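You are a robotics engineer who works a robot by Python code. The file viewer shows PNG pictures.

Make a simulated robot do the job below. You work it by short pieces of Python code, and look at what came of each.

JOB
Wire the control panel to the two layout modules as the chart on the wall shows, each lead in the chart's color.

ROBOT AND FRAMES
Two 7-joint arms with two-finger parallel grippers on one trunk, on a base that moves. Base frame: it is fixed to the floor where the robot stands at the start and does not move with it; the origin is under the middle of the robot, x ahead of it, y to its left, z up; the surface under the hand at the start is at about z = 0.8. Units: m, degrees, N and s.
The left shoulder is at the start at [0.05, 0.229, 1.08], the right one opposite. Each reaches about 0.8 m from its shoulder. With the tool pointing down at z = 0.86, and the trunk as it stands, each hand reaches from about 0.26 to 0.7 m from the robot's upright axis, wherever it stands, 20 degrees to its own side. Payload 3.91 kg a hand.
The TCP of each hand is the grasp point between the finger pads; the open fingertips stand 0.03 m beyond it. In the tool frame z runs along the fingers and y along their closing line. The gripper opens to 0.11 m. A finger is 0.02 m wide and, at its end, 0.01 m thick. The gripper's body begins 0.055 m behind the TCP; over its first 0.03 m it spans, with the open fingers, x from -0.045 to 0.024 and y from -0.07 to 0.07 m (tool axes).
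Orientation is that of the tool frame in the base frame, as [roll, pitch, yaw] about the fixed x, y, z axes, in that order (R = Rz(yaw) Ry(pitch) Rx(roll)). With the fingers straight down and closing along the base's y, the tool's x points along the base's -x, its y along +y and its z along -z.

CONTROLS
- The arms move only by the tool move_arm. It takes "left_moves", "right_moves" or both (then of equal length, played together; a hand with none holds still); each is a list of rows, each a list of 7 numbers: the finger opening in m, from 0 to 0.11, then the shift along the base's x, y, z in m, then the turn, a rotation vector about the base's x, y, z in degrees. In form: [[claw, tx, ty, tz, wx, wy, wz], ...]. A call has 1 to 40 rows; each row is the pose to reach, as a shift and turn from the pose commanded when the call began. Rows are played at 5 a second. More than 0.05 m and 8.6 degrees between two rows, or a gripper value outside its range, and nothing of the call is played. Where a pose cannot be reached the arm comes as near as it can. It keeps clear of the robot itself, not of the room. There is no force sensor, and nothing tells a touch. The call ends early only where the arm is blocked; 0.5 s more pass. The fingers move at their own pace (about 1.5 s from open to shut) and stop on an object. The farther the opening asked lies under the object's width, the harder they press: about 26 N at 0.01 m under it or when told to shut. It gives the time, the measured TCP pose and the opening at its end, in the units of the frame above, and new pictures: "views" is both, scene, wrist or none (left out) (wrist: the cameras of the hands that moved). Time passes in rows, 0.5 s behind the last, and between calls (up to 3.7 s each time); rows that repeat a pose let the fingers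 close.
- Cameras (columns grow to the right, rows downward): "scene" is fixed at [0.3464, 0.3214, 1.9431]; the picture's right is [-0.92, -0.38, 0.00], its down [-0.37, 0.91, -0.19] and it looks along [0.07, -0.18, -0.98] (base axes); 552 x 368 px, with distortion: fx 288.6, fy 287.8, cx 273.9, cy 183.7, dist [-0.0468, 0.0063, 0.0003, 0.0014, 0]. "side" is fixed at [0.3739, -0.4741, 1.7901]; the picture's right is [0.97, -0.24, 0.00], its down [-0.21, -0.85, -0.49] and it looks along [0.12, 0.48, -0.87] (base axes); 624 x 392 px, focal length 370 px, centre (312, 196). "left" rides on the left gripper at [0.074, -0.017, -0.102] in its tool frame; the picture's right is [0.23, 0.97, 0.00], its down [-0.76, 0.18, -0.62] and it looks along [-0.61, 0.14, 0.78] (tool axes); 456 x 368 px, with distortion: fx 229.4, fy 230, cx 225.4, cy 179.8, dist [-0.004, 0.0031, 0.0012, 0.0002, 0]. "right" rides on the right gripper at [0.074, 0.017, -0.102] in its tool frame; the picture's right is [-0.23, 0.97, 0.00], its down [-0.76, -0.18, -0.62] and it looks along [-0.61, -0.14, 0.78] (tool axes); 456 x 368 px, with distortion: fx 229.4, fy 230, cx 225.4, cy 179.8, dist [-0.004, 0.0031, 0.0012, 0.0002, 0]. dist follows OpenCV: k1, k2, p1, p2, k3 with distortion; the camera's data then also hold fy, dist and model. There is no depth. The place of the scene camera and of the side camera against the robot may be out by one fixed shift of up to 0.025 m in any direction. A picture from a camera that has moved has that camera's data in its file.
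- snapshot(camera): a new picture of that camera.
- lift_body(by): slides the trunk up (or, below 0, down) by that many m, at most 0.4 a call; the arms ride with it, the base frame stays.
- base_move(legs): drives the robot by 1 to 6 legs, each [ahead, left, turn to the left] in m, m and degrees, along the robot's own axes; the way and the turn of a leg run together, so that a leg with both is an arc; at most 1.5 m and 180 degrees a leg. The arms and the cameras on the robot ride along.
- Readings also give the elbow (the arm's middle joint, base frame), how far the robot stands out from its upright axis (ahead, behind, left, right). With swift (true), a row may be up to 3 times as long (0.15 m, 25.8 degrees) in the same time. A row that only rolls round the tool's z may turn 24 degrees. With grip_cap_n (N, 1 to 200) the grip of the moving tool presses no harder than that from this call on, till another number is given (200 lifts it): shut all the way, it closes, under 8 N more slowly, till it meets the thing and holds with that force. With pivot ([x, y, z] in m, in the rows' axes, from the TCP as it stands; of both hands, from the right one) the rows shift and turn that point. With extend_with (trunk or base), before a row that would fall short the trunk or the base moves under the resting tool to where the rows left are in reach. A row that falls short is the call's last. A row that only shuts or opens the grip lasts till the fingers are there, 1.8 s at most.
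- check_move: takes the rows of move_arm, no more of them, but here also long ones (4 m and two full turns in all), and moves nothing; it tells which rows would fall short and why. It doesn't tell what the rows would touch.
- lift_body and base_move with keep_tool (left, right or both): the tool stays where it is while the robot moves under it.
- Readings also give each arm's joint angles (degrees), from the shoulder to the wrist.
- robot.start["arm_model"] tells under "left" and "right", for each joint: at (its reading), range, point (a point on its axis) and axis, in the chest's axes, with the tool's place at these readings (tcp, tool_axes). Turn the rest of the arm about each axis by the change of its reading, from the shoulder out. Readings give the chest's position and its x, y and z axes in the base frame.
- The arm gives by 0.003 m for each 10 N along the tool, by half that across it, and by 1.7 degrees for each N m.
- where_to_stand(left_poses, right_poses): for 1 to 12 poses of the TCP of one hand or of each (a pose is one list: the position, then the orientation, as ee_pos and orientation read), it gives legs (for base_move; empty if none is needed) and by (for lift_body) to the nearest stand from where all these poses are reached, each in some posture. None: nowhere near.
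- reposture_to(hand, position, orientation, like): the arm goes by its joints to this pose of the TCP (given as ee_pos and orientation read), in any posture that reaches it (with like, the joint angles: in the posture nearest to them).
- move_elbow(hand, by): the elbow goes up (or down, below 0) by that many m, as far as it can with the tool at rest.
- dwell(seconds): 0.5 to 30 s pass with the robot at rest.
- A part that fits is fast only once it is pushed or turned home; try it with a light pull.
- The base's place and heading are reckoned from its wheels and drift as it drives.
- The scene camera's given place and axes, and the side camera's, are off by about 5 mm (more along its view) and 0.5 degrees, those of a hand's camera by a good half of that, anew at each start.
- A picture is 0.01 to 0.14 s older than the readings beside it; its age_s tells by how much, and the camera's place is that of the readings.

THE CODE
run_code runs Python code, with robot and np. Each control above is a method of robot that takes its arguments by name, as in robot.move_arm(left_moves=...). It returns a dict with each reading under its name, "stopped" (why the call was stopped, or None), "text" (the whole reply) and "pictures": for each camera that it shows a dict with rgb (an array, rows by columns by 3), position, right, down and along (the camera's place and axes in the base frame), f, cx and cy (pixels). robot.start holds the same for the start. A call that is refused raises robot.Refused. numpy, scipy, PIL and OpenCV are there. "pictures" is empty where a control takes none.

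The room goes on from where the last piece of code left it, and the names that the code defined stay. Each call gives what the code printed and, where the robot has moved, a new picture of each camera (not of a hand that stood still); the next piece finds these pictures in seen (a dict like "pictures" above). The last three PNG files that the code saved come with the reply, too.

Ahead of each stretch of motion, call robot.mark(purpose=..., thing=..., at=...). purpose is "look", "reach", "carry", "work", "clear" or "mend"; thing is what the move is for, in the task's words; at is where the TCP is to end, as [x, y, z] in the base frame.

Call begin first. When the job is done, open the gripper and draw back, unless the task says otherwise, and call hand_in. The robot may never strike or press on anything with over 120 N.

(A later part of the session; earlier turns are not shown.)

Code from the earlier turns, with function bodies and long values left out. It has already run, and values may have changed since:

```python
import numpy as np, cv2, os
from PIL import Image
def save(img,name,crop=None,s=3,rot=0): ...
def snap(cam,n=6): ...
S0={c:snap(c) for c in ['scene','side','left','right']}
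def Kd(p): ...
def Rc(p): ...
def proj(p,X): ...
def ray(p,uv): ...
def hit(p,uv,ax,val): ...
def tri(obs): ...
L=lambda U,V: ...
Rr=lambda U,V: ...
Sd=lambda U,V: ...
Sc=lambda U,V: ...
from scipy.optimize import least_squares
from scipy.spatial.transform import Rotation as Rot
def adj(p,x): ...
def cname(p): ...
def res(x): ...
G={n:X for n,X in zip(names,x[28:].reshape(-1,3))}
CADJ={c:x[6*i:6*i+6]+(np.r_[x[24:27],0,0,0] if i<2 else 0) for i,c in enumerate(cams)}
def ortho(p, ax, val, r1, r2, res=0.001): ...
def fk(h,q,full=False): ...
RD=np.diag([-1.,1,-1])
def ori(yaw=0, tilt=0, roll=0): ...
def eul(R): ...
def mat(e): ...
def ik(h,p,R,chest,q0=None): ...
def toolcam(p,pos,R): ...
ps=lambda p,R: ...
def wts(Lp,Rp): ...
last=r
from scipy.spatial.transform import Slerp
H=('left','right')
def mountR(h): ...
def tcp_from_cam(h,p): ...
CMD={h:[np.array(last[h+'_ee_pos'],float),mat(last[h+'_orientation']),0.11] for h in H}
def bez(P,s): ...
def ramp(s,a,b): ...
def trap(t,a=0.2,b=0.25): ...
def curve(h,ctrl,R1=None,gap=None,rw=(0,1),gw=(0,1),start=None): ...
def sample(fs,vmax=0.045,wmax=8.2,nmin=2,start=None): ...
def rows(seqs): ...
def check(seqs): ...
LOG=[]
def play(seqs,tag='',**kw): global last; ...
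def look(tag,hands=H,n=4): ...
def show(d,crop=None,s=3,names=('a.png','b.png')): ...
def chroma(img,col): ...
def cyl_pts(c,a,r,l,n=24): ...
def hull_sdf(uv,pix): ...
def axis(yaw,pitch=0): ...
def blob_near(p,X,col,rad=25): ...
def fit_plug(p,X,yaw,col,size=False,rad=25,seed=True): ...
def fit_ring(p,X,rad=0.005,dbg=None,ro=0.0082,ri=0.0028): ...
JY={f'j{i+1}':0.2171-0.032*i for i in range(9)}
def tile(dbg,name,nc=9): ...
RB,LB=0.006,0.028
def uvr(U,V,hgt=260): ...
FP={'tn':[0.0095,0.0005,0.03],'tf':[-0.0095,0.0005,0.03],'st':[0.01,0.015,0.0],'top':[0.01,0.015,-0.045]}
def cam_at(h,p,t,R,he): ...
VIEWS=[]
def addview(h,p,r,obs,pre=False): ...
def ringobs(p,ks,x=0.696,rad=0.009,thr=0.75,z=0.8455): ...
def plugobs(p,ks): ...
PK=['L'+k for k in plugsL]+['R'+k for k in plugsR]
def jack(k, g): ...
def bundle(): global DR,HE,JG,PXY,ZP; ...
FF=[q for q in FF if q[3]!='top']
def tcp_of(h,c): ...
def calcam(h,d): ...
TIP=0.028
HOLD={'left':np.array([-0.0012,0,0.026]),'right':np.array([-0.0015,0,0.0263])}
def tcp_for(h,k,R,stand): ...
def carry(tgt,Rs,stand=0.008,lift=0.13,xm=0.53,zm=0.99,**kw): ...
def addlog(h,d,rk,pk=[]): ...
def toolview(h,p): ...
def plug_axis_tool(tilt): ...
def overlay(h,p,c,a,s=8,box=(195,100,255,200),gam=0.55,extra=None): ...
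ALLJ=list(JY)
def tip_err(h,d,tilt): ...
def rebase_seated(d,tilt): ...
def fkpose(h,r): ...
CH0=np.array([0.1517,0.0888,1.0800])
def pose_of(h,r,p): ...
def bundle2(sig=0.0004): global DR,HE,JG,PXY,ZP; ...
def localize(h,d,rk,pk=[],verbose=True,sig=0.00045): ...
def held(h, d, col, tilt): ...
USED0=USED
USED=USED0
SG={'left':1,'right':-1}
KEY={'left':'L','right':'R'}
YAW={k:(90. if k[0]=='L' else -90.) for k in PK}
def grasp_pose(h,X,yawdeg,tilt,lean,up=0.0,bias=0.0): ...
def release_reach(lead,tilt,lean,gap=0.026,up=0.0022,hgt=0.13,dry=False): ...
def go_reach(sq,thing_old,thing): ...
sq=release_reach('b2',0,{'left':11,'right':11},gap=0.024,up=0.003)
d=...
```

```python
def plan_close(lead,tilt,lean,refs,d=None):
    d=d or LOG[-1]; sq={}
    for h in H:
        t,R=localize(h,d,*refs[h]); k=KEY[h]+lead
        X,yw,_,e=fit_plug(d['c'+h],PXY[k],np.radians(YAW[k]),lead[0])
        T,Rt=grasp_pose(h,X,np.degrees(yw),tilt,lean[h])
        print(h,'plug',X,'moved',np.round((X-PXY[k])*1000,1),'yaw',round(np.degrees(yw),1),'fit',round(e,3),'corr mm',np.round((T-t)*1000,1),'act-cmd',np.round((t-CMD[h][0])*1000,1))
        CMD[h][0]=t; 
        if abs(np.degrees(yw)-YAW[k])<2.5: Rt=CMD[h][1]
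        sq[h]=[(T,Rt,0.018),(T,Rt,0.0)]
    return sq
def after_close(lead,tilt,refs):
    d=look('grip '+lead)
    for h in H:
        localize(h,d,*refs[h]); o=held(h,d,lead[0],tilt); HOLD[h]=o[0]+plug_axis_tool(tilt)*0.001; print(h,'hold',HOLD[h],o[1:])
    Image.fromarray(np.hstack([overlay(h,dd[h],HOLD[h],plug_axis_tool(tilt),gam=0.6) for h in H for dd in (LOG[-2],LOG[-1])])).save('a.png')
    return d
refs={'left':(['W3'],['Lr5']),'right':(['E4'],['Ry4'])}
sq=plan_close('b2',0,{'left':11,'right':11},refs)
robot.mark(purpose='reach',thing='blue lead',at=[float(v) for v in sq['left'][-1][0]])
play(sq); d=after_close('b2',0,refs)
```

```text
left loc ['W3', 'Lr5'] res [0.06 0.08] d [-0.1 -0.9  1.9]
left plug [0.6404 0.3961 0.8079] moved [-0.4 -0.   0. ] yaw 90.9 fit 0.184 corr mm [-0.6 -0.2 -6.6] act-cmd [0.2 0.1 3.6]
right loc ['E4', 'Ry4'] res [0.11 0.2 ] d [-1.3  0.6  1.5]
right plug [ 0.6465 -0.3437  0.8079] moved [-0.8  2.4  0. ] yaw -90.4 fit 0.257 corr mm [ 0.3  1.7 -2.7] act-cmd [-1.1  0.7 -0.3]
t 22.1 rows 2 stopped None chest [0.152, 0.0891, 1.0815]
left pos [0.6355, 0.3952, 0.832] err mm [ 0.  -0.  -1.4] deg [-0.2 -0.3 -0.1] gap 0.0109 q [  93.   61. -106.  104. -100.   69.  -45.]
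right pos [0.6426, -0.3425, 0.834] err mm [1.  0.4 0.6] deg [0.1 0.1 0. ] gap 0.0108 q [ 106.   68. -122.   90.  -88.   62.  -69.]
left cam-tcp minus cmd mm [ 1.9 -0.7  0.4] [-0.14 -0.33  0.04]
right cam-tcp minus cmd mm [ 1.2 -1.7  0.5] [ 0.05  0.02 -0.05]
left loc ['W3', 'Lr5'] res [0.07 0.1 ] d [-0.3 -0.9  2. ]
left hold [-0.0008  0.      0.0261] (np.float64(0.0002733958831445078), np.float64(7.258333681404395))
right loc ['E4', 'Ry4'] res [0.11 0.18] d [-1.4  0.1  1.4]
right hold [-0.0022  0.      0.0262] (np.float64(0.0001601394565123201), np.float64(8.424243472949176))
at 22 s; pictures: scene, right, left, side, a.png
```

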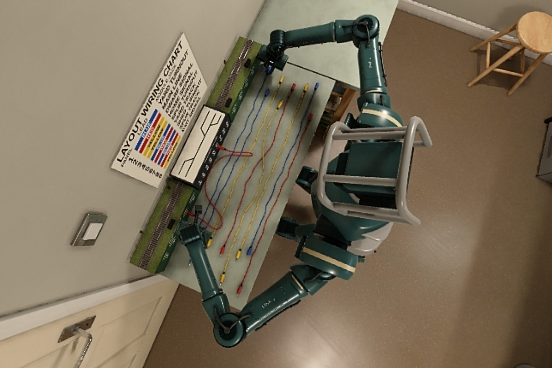

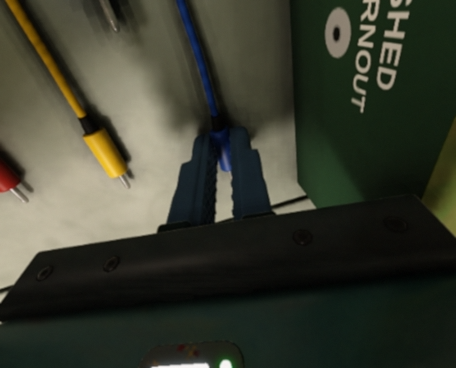

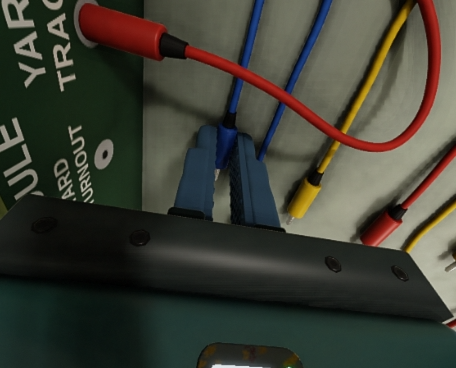

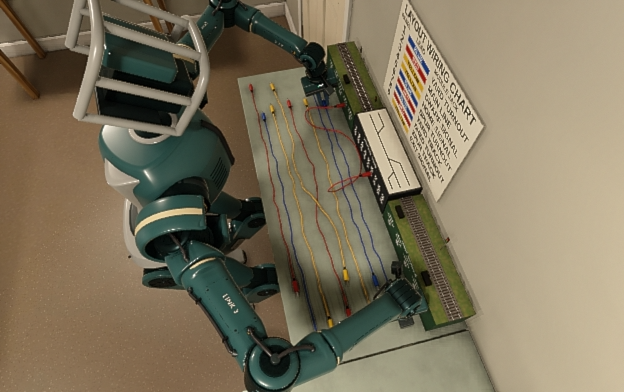

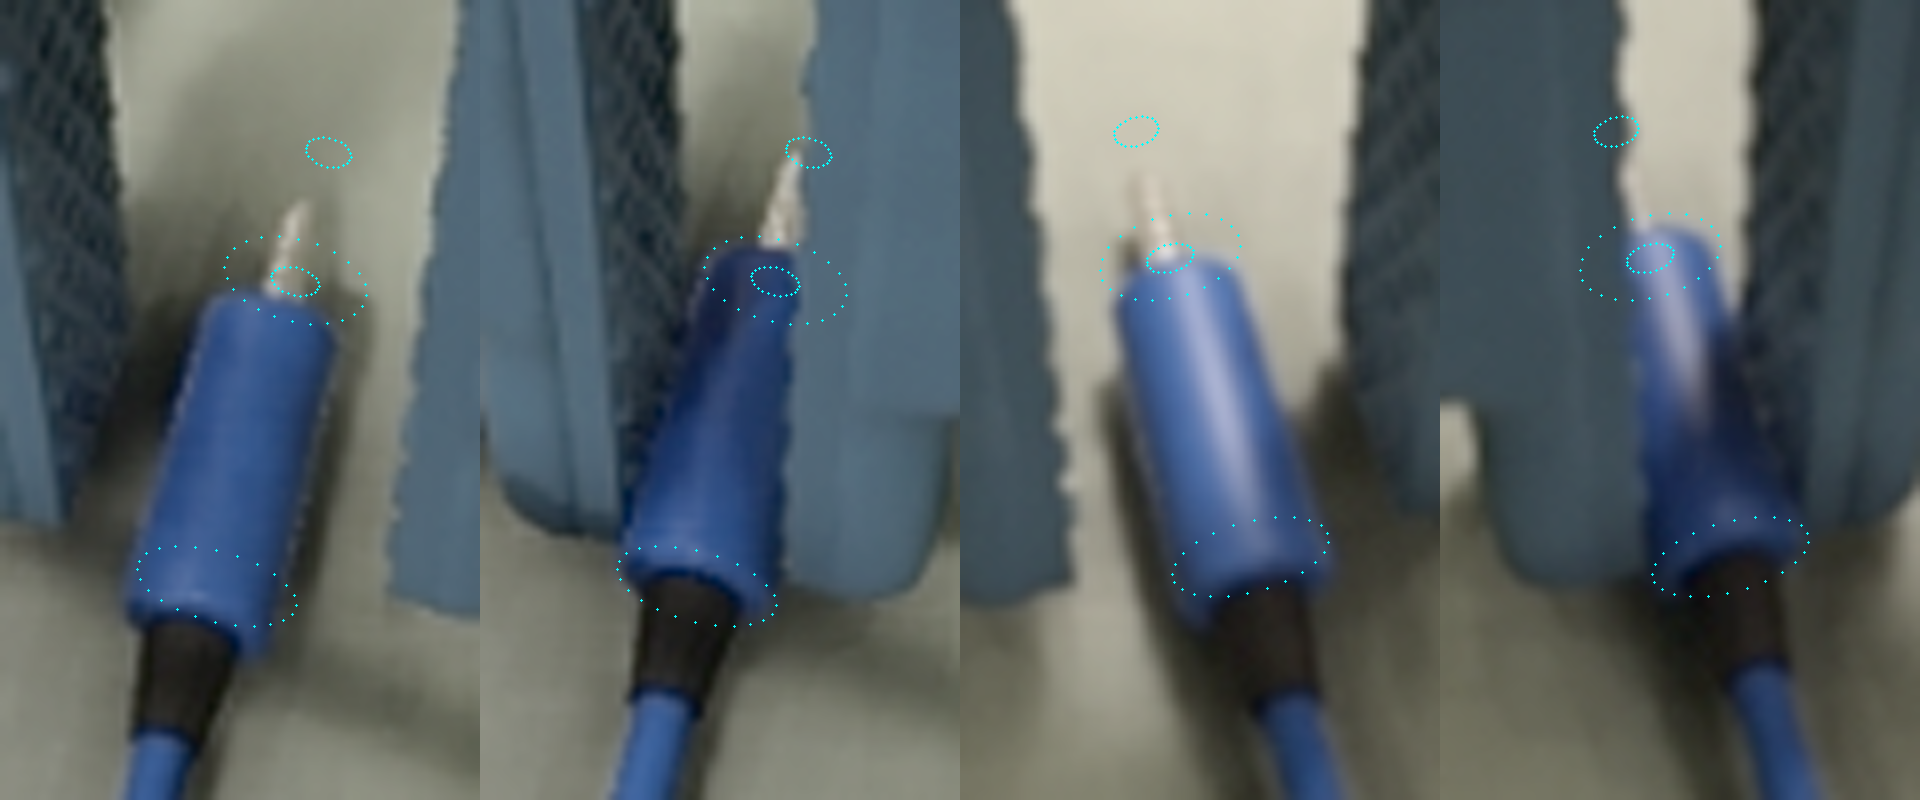

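```python
def pose_of(h,r,p):
    t,R=tcp_from_cam(h,p); t2=np.array(r[h+'_ee_pos']); R2=mat(r[h+'_orientation'])
    if h+'_joint angles' not in r: return (t+t2)/2,Rot.from_matrix([R,R2]).mean().as_matrix()
    tf,Rf=fkpose(h,r)
    return 0.5*tf+0.25*t+0.25*t2,Rot.from_matrix([R,R2,Rf,Rf]).mean().as_matrix()
d=LOG[-1]
for h in H:
    t,R=localize(h,d,*refs[h],sig=0.0006); o=held(h,d,'b',0); HOLD[h]=o[0]+plug_axis_tool(0)*0.001; print(h,'hold',HOLD[h]); CMD[h][0]=t
from scipy.interpolate import BSpline
def spl(P):
    P=np.array(P,float); n=len(P); k=min(3,n-1); kn=np.r_[[0]*k,np.linspace(0,1,n-k+1),[1]*k]; b=BSpline(kn,P,k)
    u=np.linspace(0,1,400); X=b(u); s=np.r_[0,np.cumsum(np.linalg.norm(np.diff(X,axis=0),axis=1))]
    return b,u,s
def paths(P,Rs,gaps=None,rw=(0,1),gw=(0,1),start=None):
    # both hands on B-splines with one shared parameter, paced by the longer of the two paths
    st=start or CMD; B={h:spl([st[h][0]]+list(P[h])) for h in P}; u=np.linspace(0,1,400)
    ds=np.max([np.diff(B[h][2]) for h in P],axis=0); 
    ang=max(np.degrees(Rot.from_matrix(Rs[h]@st[h][1].T).magnitude()) for h in P)
    dr=np.diff(np.clip((u-rw[0])/(rw[1]-rw[0]),0,1))*ang/8.2*0.045
    s=np.r_[0,np.cumsum(np.maximum(ds,dr)+1e-9)]; s/=s[-1]; fs={}
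    for h in P:
        sl=Slerp([0,1],Rot.from_matrix([st[h][1],Rs[h]])); g0=st[h][2]; g1=g0 if gaps is None else gaps
        fs[h]=(lambda b,sl,g0,g1:lambda t:(lambda uu:(b(uu),sl(ramp(uu,*rw)).as_matrix(),g0+(g1-g0)*ramp(uu,*gw)))(float(np.interp(t,s,u))))(B[h][0],sl,g0,g1)
    return fs
def trap(t,a=0.14,b=0.22):
    v=1/(1-a/2-b/2)
    if t<a: return v*t*t/(2*a)
    if t>1-b: return 1-v*(1-t)**2/(2*b)
    return v*(t-a/2)
AIM=np.array([0,0.0002,-0.0007])
def tcp_for(h,k,R,stand): return jack(k,JG)-AIM-np.array([stand+TIP,0,0])-R@HOLD[h]
TG={'left':'j5','right':'E1'}; RS={h:ori(0,0,0) for h in H}
e={h:tcp_for(h,TG[h],RS[h],0.007) for h in H}; p0={h:CMD[h][0] for h in H}
P={'left':[p0['left']+[-0.008,0,0.035],[0.56,0.385,0.90],[0.46,0.33,0.97],[0.50,0.18,1.04],[0.60,0.10,1.0],e['left']+[-0.03,0,0.03],e['left']],
   'right':[p0['right']+[-0.008,0.02,0.035],[0.58,-0.30,0.92],[0.46,-0.27,0.98],[0.50,-0.17,1.04],[0.60,-0.11,1.0],e['right']+[-0.03,0,0.03],e['right']]}
sq=sample(paths(P,RS,rw=(0.3,0.9)))
def report(sq):
    for a,b in zip(sq['left'],sq['right']): print(np.round(a[0],3),np.round(b[0],3),'sep',round(np.linalg.norm(a[0]-b[0]),3),'yaw',np.round(eul(a[1]@RD)[2]))
report(sq); check(sq)
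```

```text
left loc ['W3', 'Lr5'] res [0.08 0.11] d [-0.5 -1.   1.1]
left hold [-0.0008  0.      0.026 ]
right loc ['E4', 'Ry4'] res [0.11 0.17] d [-1.5  0.1  0.7]
right hold [-0.0023  0.      0.0263]
[0.634 0.395 0.84 ] [ 0.639 -0.34   0.84 ] sep 0.734 yaw 90.0
[0.626 0.394 0.856] [ 0.632 -0.33   0.858] sep 0.723 yaw 90.0
[0.602 0.39  0.879] [ 0.612 -0.316  0.885] sep 0.706 yaw 90.0
[0.568 0.381 0.9  ] [ 0.58  -0.303  0.912] sep 0.684 yaw 90.0
[0.533 0.367 0.92 ] [ 0.545 -0.292  0.935] sep 0.659 yaw 90.0
[0.506 0.349 0.942] [ 0.514 -0.28   0.955] sep 0.629 yaw 87.0
[0.489 0.328 0.96 ] [ 0.494 -0.267  0.971] sep 0.596 yaw 79.0
[0.481 0.302 0.978] [ 0.483 -0.251  0.987] sep 0.553 yaw 72.0
[0.481 0.271 0.995] [ 0.482 -0.23   1.002] sep 0.501 yaw 64.0
[0.489 0.237 1.01 ] [ 0.489 -0.208  1.014] sep 0.444 yaw 56.0
[0.503 0.204 1.02 ] [ 0.503 -0.185  1.022] sep 0.389 yaw 48.0
[0.522 0.174 1.023] [ 0.522 -0.165  1.024] sep 0.339 yaw 40.0
[0.543 0.15  1.018] [ 0.543 -0.147  1.019] sep 0.296 yaw 32.0
[0.566 0.129 1.006] [ 0.566 -0.132  1.006] sep 0.262 yaw 25.0
[0.587 0.114 0.987] [ 0.587 -0.121  0.987] sep 0.235 yaw 17.0
[0.605 0.103 0.96 ] [ 0.605 -0.114  0.96 ] sep 0.217 yaw 9.0
[0.622 0.096 0.93 ] [ 0.621 -0.109  0.93 ] sep 0.206 yaw 1.0
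[0.637 0.093 0.902] [ 0.636 -0.107  0.902] sep 0.2 yaw 0.0
[0.65  0.092 0.883] [ 0.648 -0.107  0.883] sep 0.198 yaw 0.0
[0.659 0.091 0.872] [ 0.657 -0.106  0.872] sep 0.198 yaw 0.0
[0.662 0.091 0.868] [ 0.661 -0.106  0.869] sep 0.198 yaw 0.0
every row is in reach
at 22 s; pictures: scene, side
```

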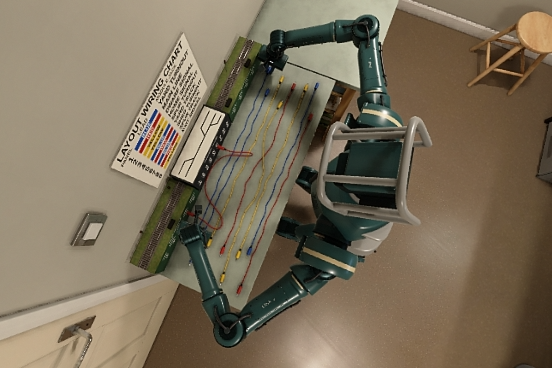

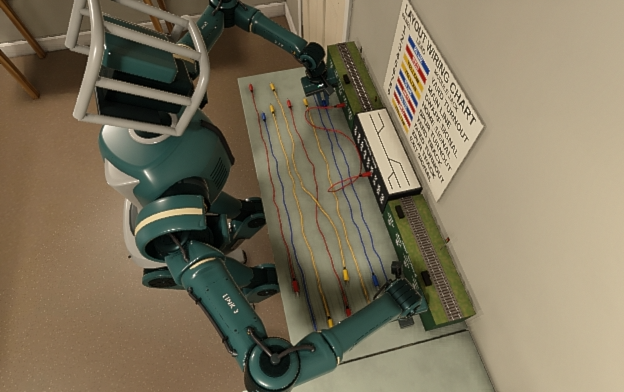

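```python
def tip_err(h,d,tilt):
    t,R=localize(h,d,[k for k in ALLJ if k not in USED and k!=TG[h]],sig=0.0006); e=jack(TG[h],JG)-AIM-(t+R@(HOLD[h]+plug_axis_tool(tilt)*TIP))
    print(h,TG[h],'aim - tip mm',np.round(e*1000,2),'actual-cmd',np.round((t-CMD[h][0])*1000,2),'ori',np.round(Rot.from_matrix(R@RS[h].T).as_rotvec(degrees=True),2)); return e,t,R
def top(name='b.png'):
    v={c:adj(snap(c,3),CADJ[c]) for c in ('scene','side')}
    Image.fromarray(np.vstack([ortho(v[c],2,0.81,(0.34,0.72),(-0.42,0.62),0.0008) for c in ('scene','side')])).save(name); return v
robot.mark(purpose='carry',thing='blue lead',at=[float(v) for v in sq['left'][-1][0]])
dg=LOG[-1]; play(sq); d=look('pre-ins b2')
EE={h:tip_err(h,d,0) for h in H}
Image.fromarray(np.hstack([overlay(h,dd[h],HOLD[h],plug_axis_tool(0),gam=0.5) for h in H for dd in (dg,d)])).save('a.png'); _=top()
```

```text
t 26.9 rows 21 stopped None chest [0.1519, 0.0873, 1.0805]
left pos [0.6612, 0.0947, 0.8663] err mm [-0.7  3.2 -2.2] deg [-0.3 -0.1 -0.1] gap 0.0109 q [  93.   11.  -99.   75.  -85.   82. -116.]
right pos [0.6616, -0.1075, 0.8709] err mm [ 1.1 -1.   2.1] deg [-0.2  0.1  0.1] gap 0.0108 q [ 103.   37. -112.   89.  -79.   76. -132.]
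left cam-tcp minus cmd mm [ 0.4  1.3 -0.1] [-0.26 -0.17  0.07]
right cam-tcp minus cmd mm [ 1.8 -2.1  3. ] [-0.3  -0.03 -0.11]
left loc ['j1', 'j2', 'j3', 'j7', 'j8', 'W5'] res [0.09 0.06 0.05 0.14 0.11 0.09] d [-0.4  0.7 -1.1]
left j5 aim - tip mm [ 8.01 -2.06  2.33] actual-cmd [-1.06  2.23 -2.38] ori [-0.4  -0.11  0.03]
right loc ['j7', 'j8', 'j9', 'E2', 'E3', 'E4'] res [0.14 0.25 0.08 0.1  0.04 0.04] d [ 0.3  0.3 -0.8]
right E1 aim - tip mm [ 4.89  2.19 -1.79] actual-cmd [ 2.1  -2.12  1.78] ori [-0.27 -0.01  0.09]
at 27 s; pictures: scene, right, left, side, a.png, b.png
```

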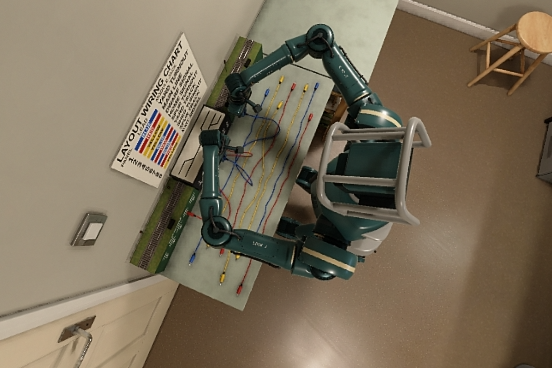

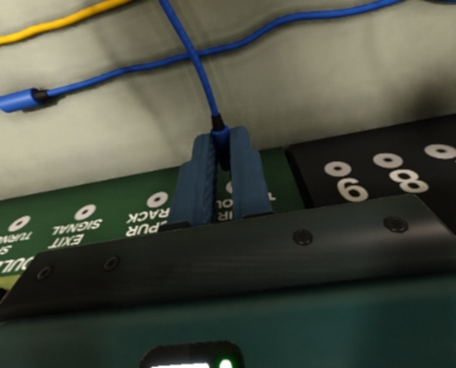

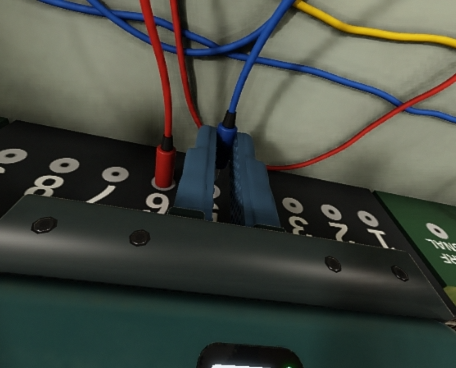

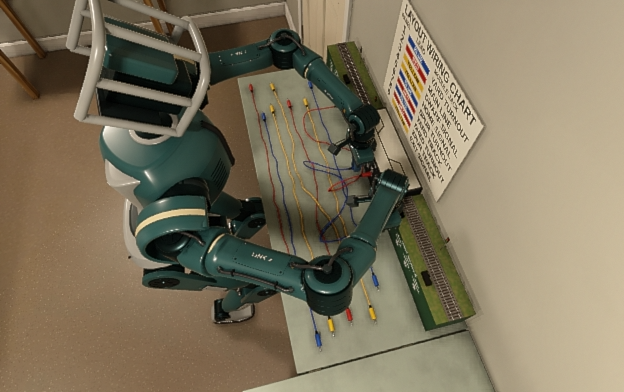

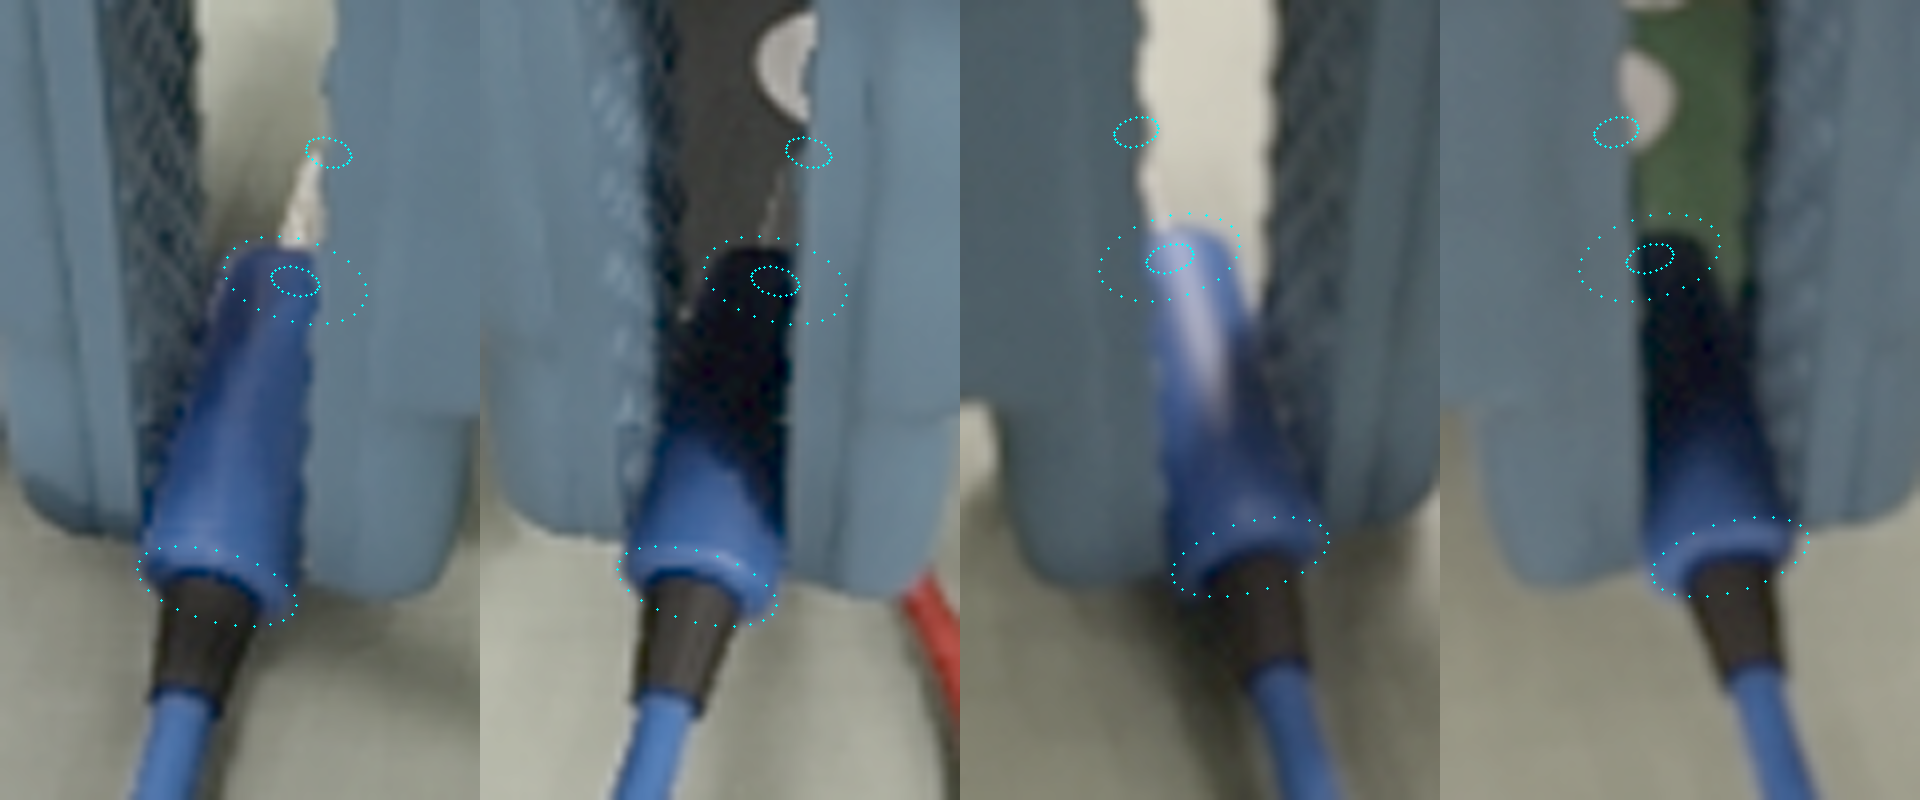

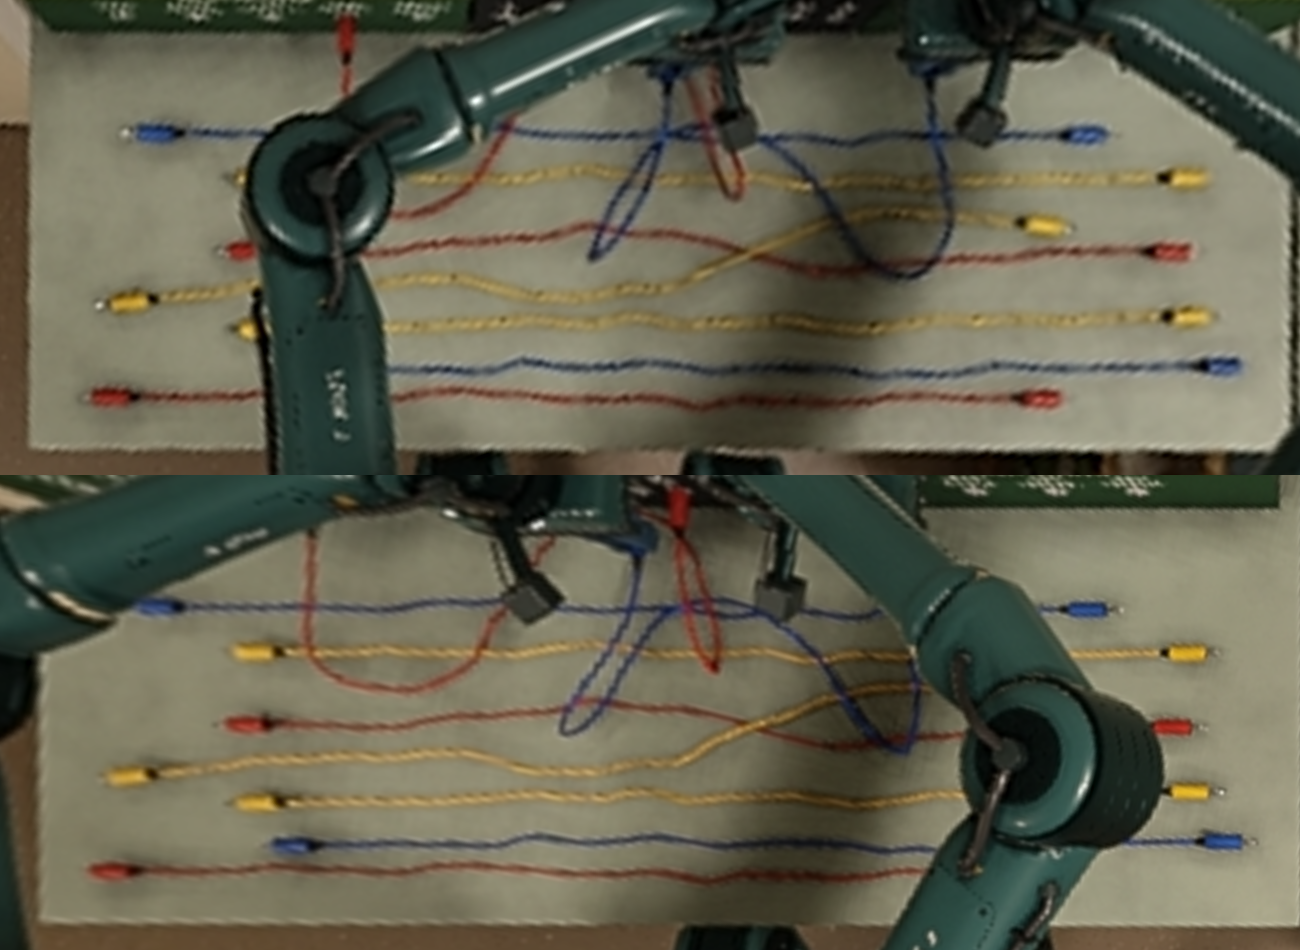

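```python
def enter(thing,tilt,steps=(-0.0045,-0.002,0.0015,0.005),gain=1.0):
    sq={}
    for h in EE:
        e,t,R=EE[h]; CMD[h][0]=t; e=e*np.array([1,gain,gain])
        sq[h]=[(t+e+np.array([dx,0,0]),CMD[h][1],0.0) for dx in steps]
    robot.mark(purpose='work',thing=thing,at=[float(v) for v in list(sq.values())[0][-1][0]])
    return step(sq,'enter',tilt)
def step(sq,tag,tilt):
    d0=LOG[-1]; play(sq); d=look(tag); print('chest tilt',last['chest axes'][0][2])
    for h in sq: EE[h]=tip_err(h,d,tilt)
    Image.fromarray(np.hstack([overlay(h,dd[h],HOLD[h],plug_axis_tool(tilt),gam=0.42,s=6) for h in sq for dd in (d0,d)])).save('a.png'); return d
d=enter('blue lead',0)
```

```text
t 28.1 rows 4 stopped None chest [0.1511, 0.089, 1.0801]
left pos [0.6721, 0.0903, 0.8691] err mm [-1.8 -1.3  0.7] deg [0.1 0.1 0.3] gap 0.0109 q [  93.    9.  -98.   70.  -85.   83. -119.]
right pos [0.6687, -0.1043, 0.8679] err mm [-3.8  2.1 -0.9] deg [-0.4  0.5 -0.1] gap 0.0107 q [ 102.   35. -112.   86.  -79.   76. -132.]
left cam-tcp minus cmd mm [ 0.5 -1.5  1.4] [0.04 0.07 0.24]
right cam-tcp minus cmd mm [-2.8  0.9 -0.5] [-0.4   0.44 -0.09]
chest tilt 0.001
left loc ['j1', 'j2', 'j3', 'j7', 'j8'] res [0.18 0.14 0.04 0.18 0.15] d [-0.4  0.4 -0.7]
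left j5 aim - tip mm [-3.61  0.31 -0.09] actual-cmd [-1.3  -0.6   0.19] ori [-0.02  0.08  0.26]
right loc ['j7', 'j8', 'j9', 'E2', 'E3'] res [0.43 0.37 0.14 0.21 0.07] d [-0.2 -0.   0.1]
right E1 aim - tip mm [-1.06 -1.54  0.73] actual-cmd [-3.72  1.61 -0.49] ori [-0.34  0.46  0.01]
at 28 s; pictures: scene, right, left, side, a.png
```

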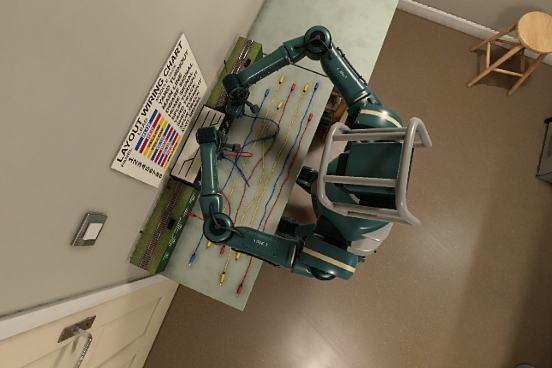

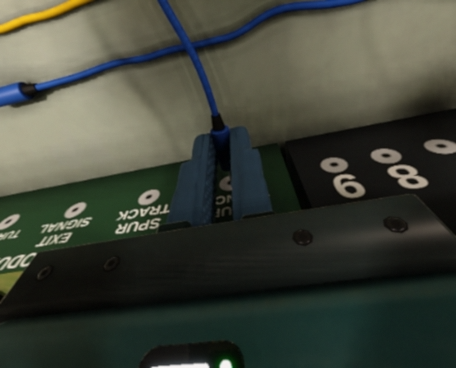

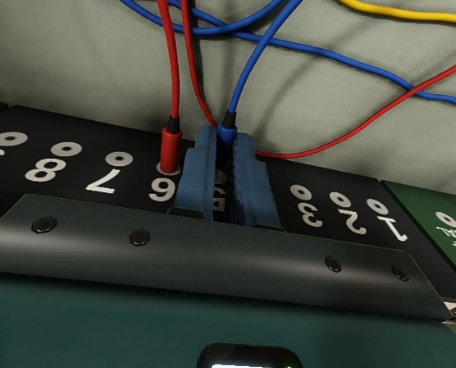

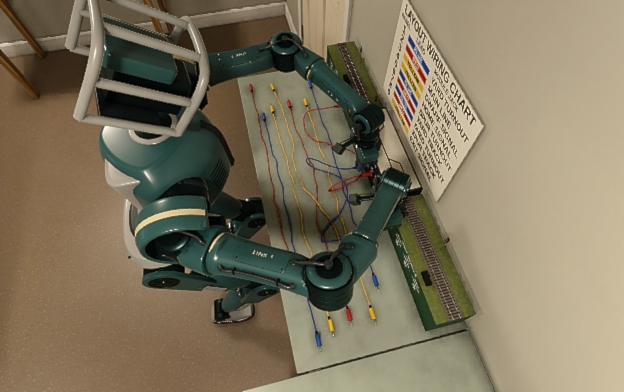

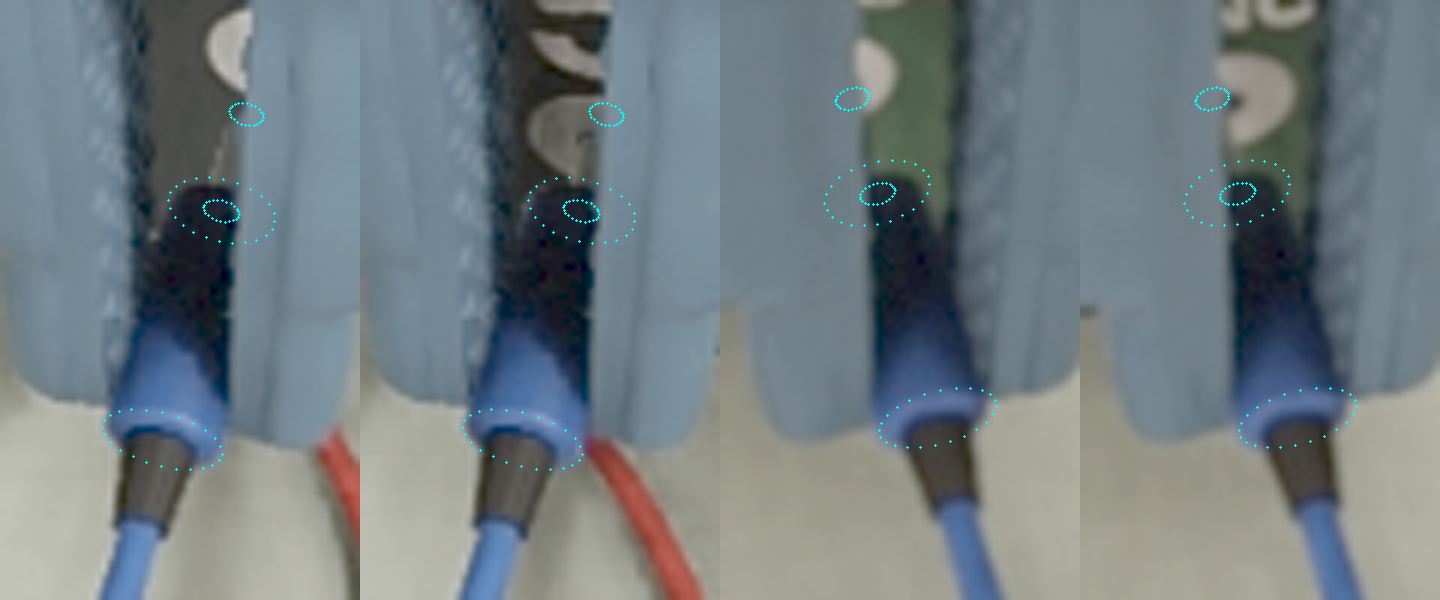

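```python
h='right'; e,t,R=EE[h]
robot.mark(purpose='mend',thing='blue lead',at=[float(v) for v in CMD[h][0]+[-0.006,-0.0013,0.0005]])
sq={h:[(CMD[h][0]+np.array([-0.0055,-0.0004,0.0002]),CMD[h][1],0.0),(CMD[h][0]+np.array([-0.006,-0.0013,0.0005]),CMD[h][1],0.0)]}
d=step(sq,'realign',0); tip_err('left',d,0)
```

```text
t 29.0 rows 2 stopped None chest [0.1508, 0.0889, 1.0791]
right pos [0.6647, -0.1062, 0.8701] err mm [-1.8  1.5  0.8] deg [-0.2 -0.  -0. ] gap 0.0107 q [ 102.   36. -112.   88.  -79.   76. -132.]
left cam-tcp minus cmd mm [ 0.6 -1.7  1.4] [0.07 0.04 0.33]
right cam-tcp minus cmd mm [-1.2  0.4  0.7] [-0.31  0.02 -0.04]
chest tilt 0.0004
right loc ['j7', 'j8', 'j9', 'E2', 'E3', 'E4'] res [0.14 0.14 0.1  0.13 0.04 0.05] d [ 0.6  0.  -0.2]
right E1 aim - tip mm [ 2.55  0.23 -0.01] actual-cmd [-1.54  1.1  -0.48] ori [-0.27  0.01  0.04]
left loc ['j1', 'j2', 'j3', 'j7', 'j8'] res [0.16 0.13 0.01 0.15 0.12] d [ 0.2  0.3 -0.5]
left j5 aim - tip mm [-4.21  0.33 -0.15] actual-cmd [-0.74 -0.61  0.21] ori [-0.05  0.02  0.28]
at 29 s; pictures: scene, right, side, a.png
```

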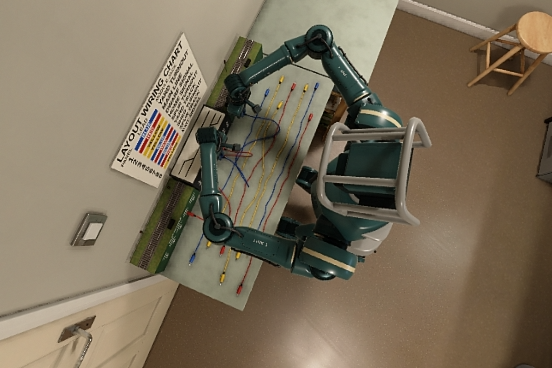

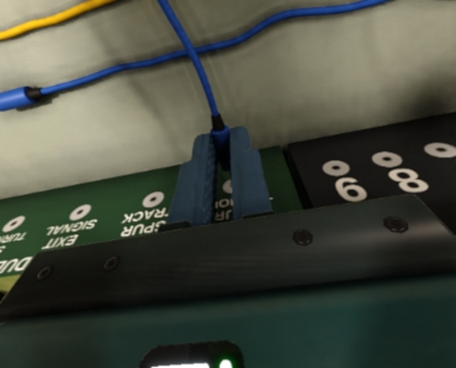

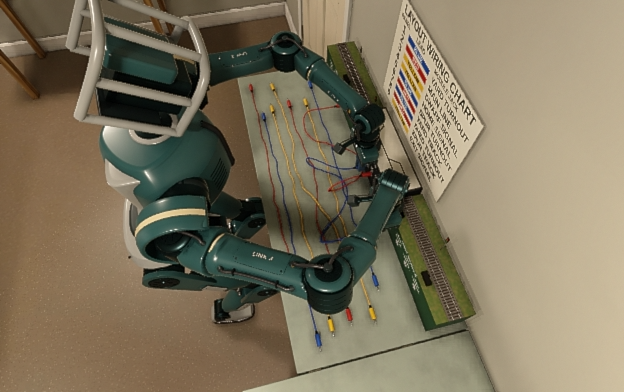

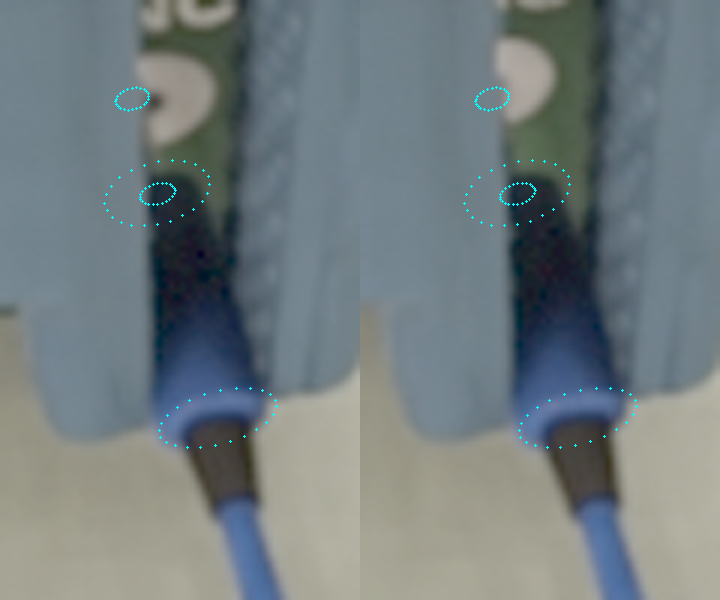

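```python
s=robot.snapshot(camera='right'); print({k:v for k,v in s.items() if k!='pictures'})
d=look('rest'); EE={h:tip_err(h,d,0) for h in H}
e,t,R=EE['right']
if np.hypot(e[1],e[2])<0.001:
    h='right'; CMD[h][0]=t
    sq={h:[(t+e*[1,0.6,0.6]+np.array([dx,0,0]),CMD[h][1],0.0) for dx in (-0.0005,0.002,0.005)]}
    robot.mark(purpose='work',thing='blue lead',at=[float(v) for v in sq[h][-1][0]])
    d=step(sq,'enter',0)
```

```text
{'stopped': None, 'text': 'taken', 'taken': ''}
left cam-tcp minus cmd mm [ 0.6 -1.7  1.4] [0.07 0.04 0.33]
right cam-tcp minus cmd mm [-1.2  0.4  0.7] [-0.31  0.02 -0.04]
left loc ['j1', 'j2', 'j3', 'j7', 'j8'] res [0.16 0.13 0.01 0.15 0.12] d [ 0.2  0.3 -0.5]
left j5 aim - tip mm [-4.21  0.33 -0.15] actual-cmd [-0.74 -0.61  0.21] ori [-0.05  0.02  0.28]
right loc ['j7', 'j8', 'j9', 'E2', 'E3', 'E4'] res [0.14 0.14 0.1  0.13 0.04 0.05] d [ 0.6  0.  -0.2]
right E1 aim - tip mm [ 2.55  0.23 -0.01] actual-cmd [-1.54  1.1  -0.48] ori [-0.27  0.01  0.04]
t 30.0 rows 3 stopped None chest [0.1505, 0.0887, 1.0791]
right pos [0.6708, -0.1052, 0.8689] err mm [-1.7  1.3  0.1] deg [-0.3  0.2 -0.1] gap 0.0107 q [ 102.   35. -112.   86.  -79.   76. -133.]
left cam-tcp minus cmd mm [ 0.5 -1.7  1.4] [ 0.11 -0.01  0.35]
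right cam-tcp minus cmd mm [-0.3 -0.4  0.6] [-0.36  0.08 -0.18]
chest tilt 0.0008
right loc ['j8', 'j9', 'E2', 'E3'] res [0.04 0.06 0.05 0.01] d [ 0.8 -0.3  0.5]
right E1 aim - tip mm [-4.55 -0.06 -0.62] actual-cmd [-0.4   0.29  0.68] ori [-0.4   0.12 -0.11]
at 30 s; pictures: scene, right, side, a.png
```

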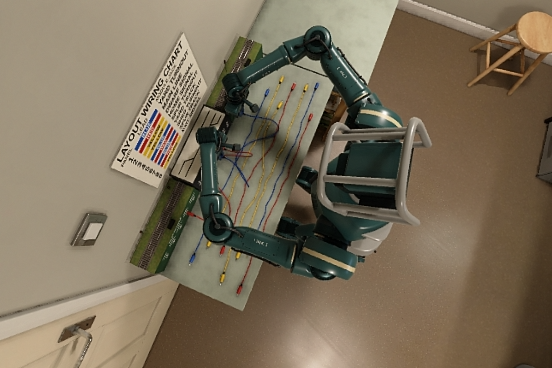

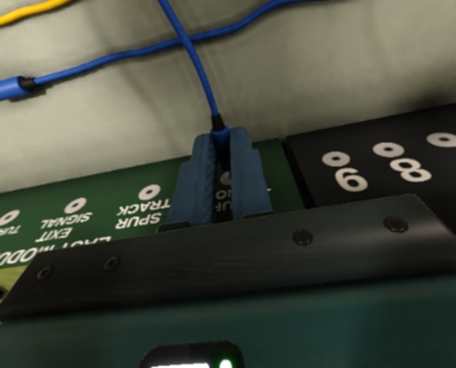

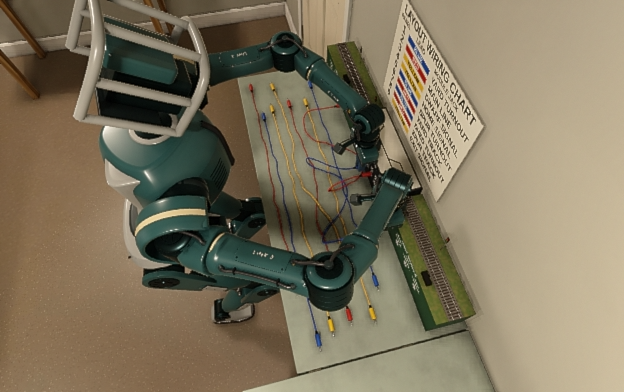

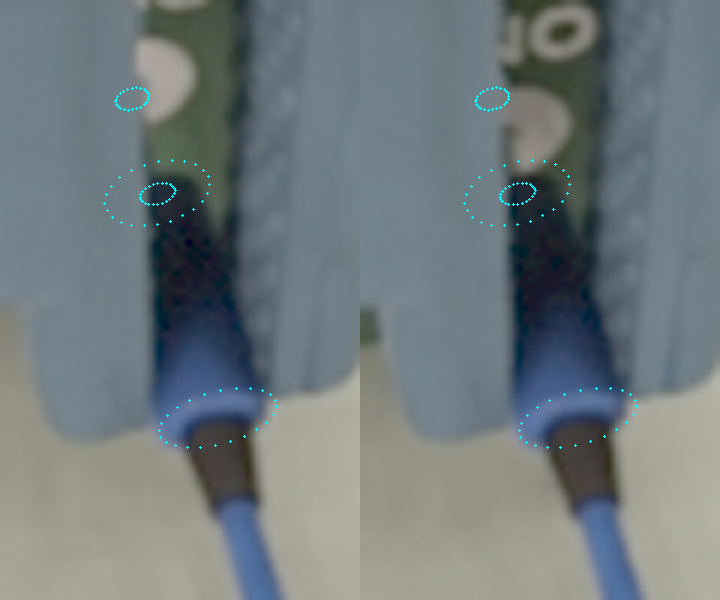

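```python
def home(tilt,total=0.0205,cur=0.005):
    n=4; sq={}
    for h in EE:
        e=EE[h][0]; lat=np.array([0,np.clip(e[1],-.0006,.0006)*0.7,np.clip(e[2],-.0006,.0006)*0.7])
        sq[h]=[(CMD[h][0]+lat+np.array([(total-cur)*f,0,-0.0018*f]),CMD[h][1],0.0) for f in (0.3,0.6,0.85,1.0)]
    return step(sq,'home',tilt)
def pull(tilt):
    sq={}
    for h in EE:
        e,t,R=EE[h]; sq[h]=[(t+np.array([0.001,0.0,-0.0006]),CMD[h][1],0.0),(t+np.array([-0.002,0,-0.0003]),CMD[h][1],0.0)]
    return step(sq,'pull',tilt)
d=home(0)
```

```text
t 31.0 rows 4 stopped None chest [0.1482, 0.0879, 1.0793]
left pos [0.6823, 0.091, 0.8693] err mm [-7.1 -0.9  2.8] deg [0.2 0.5 0.1] gap 0.0109 q [  92.    7.  -98.   65.  -84.   84. -122.]
right pos [0.6821, -0.1056, 0.8701] err mm [-5.9  0.9  3.6] deg [-0.6  0.7 -0.2] gap 0.0107 q [ 102.   33. -113.   82.  -77.   77. -135.]
left cam-tcp minus cmd mm [-5.2 -2.4  4.1] [-0.04  0.51  0.03]
right cam-tcp minus cmd mm [-5.5 -0.5  2.2] [-0.59  0.6  -0.12]
chest tilt 0.0036
left loc ['j1', 'j2', 'j3', 'j7', 'j8'] res [0.05 0.07 0.1  0.1  0.08] d [ 0.5  0.8 -0.7]
left j5 aim - tip mm [-14.23   0.2    0.03] actual-cmd [-5.98 -0.65  2.2 ] ori [0.01 0.53 0.1 ]
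right loc ['j8', 'j9', 'E2', 'E3'] res [0.08 0.11 0.03 0.05] d [0.5 0.7 0.1]
right E1 aim - tip mm [-14.48  -0.04  -0.18] actual-cmd [-5.73  0.39  2.72] ori [-0.6   0.63 -0.07]
at 31 s; pictures: scene, right, left, side, a.png
```

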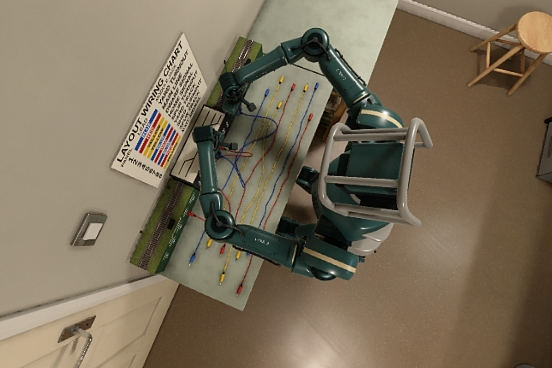

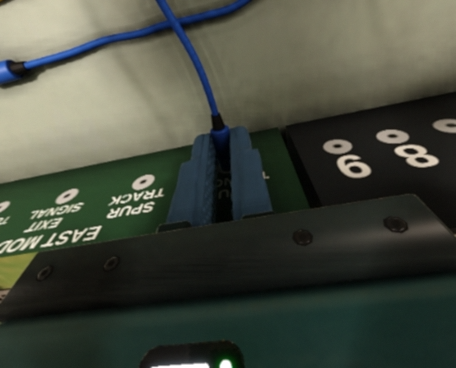

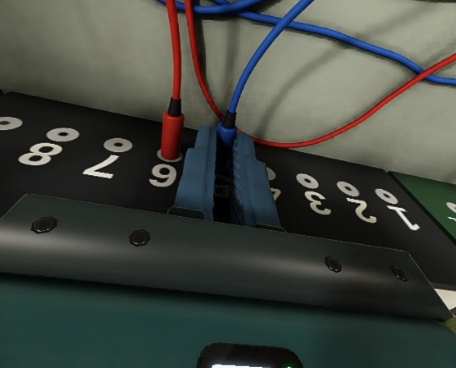

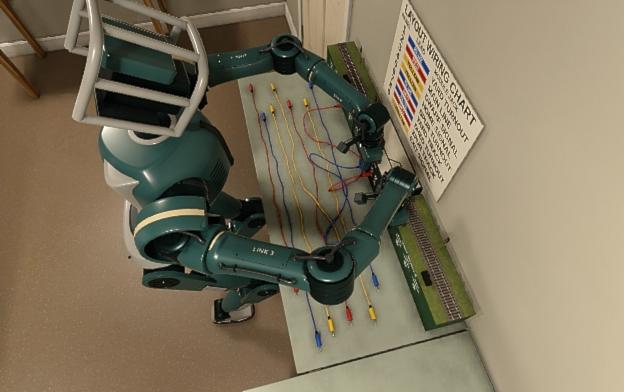

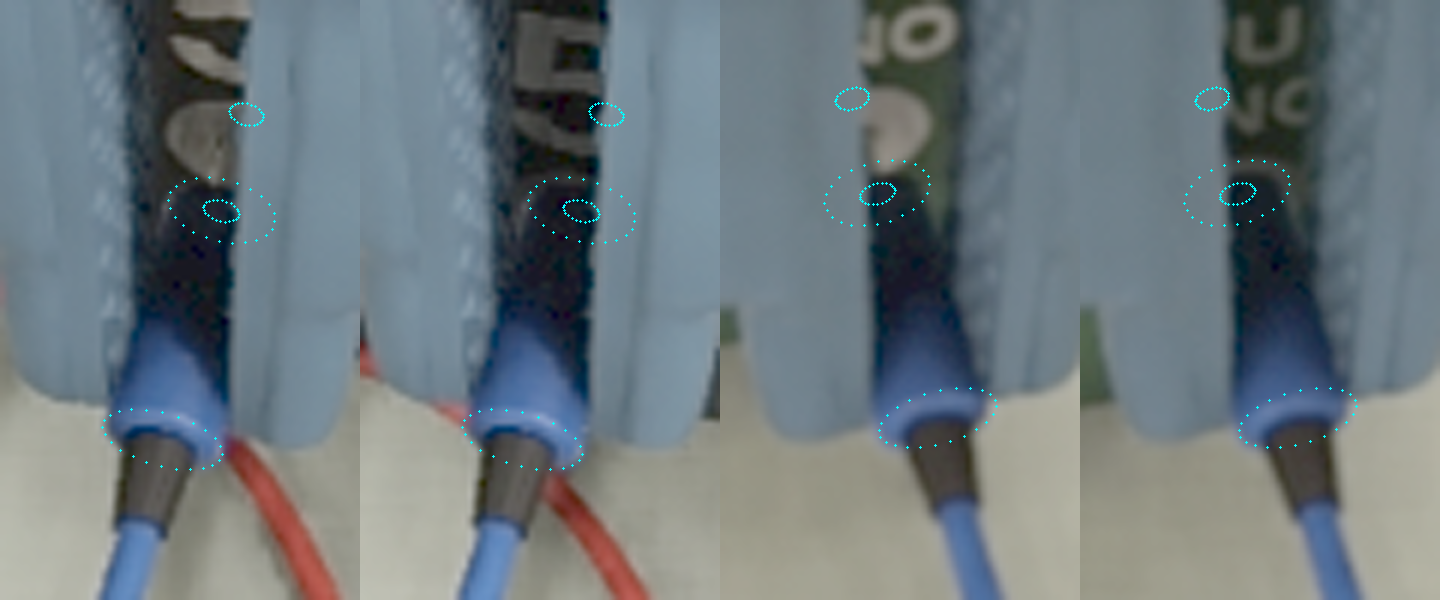

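```python
d=pull(0); _=top()
```

```text
t 31.7 rows 2 stopped None chest [0.1509, 0.0884, 1.0803]
left pos [0.6819, 0.091, 0.869] err mm [ 0.5 -0.2  0.6] deg [ 0.1 -0.1  0.2] gap 0.0109 q [  93.    8.  -98.   67.  -85.   84. -121.]
right pos [0.6817, -0.1055, 0.8699] err mm [1.4 0.6 0.9] deg [-0.7  0.  -0.1] gap 0.0107 q [ 102.   34. -113.   83.  -78.   76. -134.]
left cam-tcp minus cmd mm [3.5 0.3 2.4] [ 0.02 -0.14  0.2 ]
right cam-tcp minus cmd mm [ 2.5 -0.8  0.5] [-0.65 -0.17 -0.21]
chest tilt 0.0001
left loc ['j1', 'j2', 'j3', 'j7', 'j8'] res [0.11 0.13 0.1  0.1  0.08] d [ 0.5  0.2 -1.6]
left j5 aim - tip mm [-14.17   0.14  -0.15] actual-cmd [1.65 0.04 0.15] ori [-0.07 -0.12  0.2 ]
right loc ['j8', 'j9', 'E2', 'E3'] res [0.09 0.14 0.06 0.01] d [ 0.6 -0.3 -0.9]
right E1 aim - tip mm [-14.4    0.02  -0.32] actual-cmd [ 1.6  -0.04  0.08] ori [-0.55 -0.05 -0.17]
at 32 s; pictures: scene, side, a.png, b.png
```

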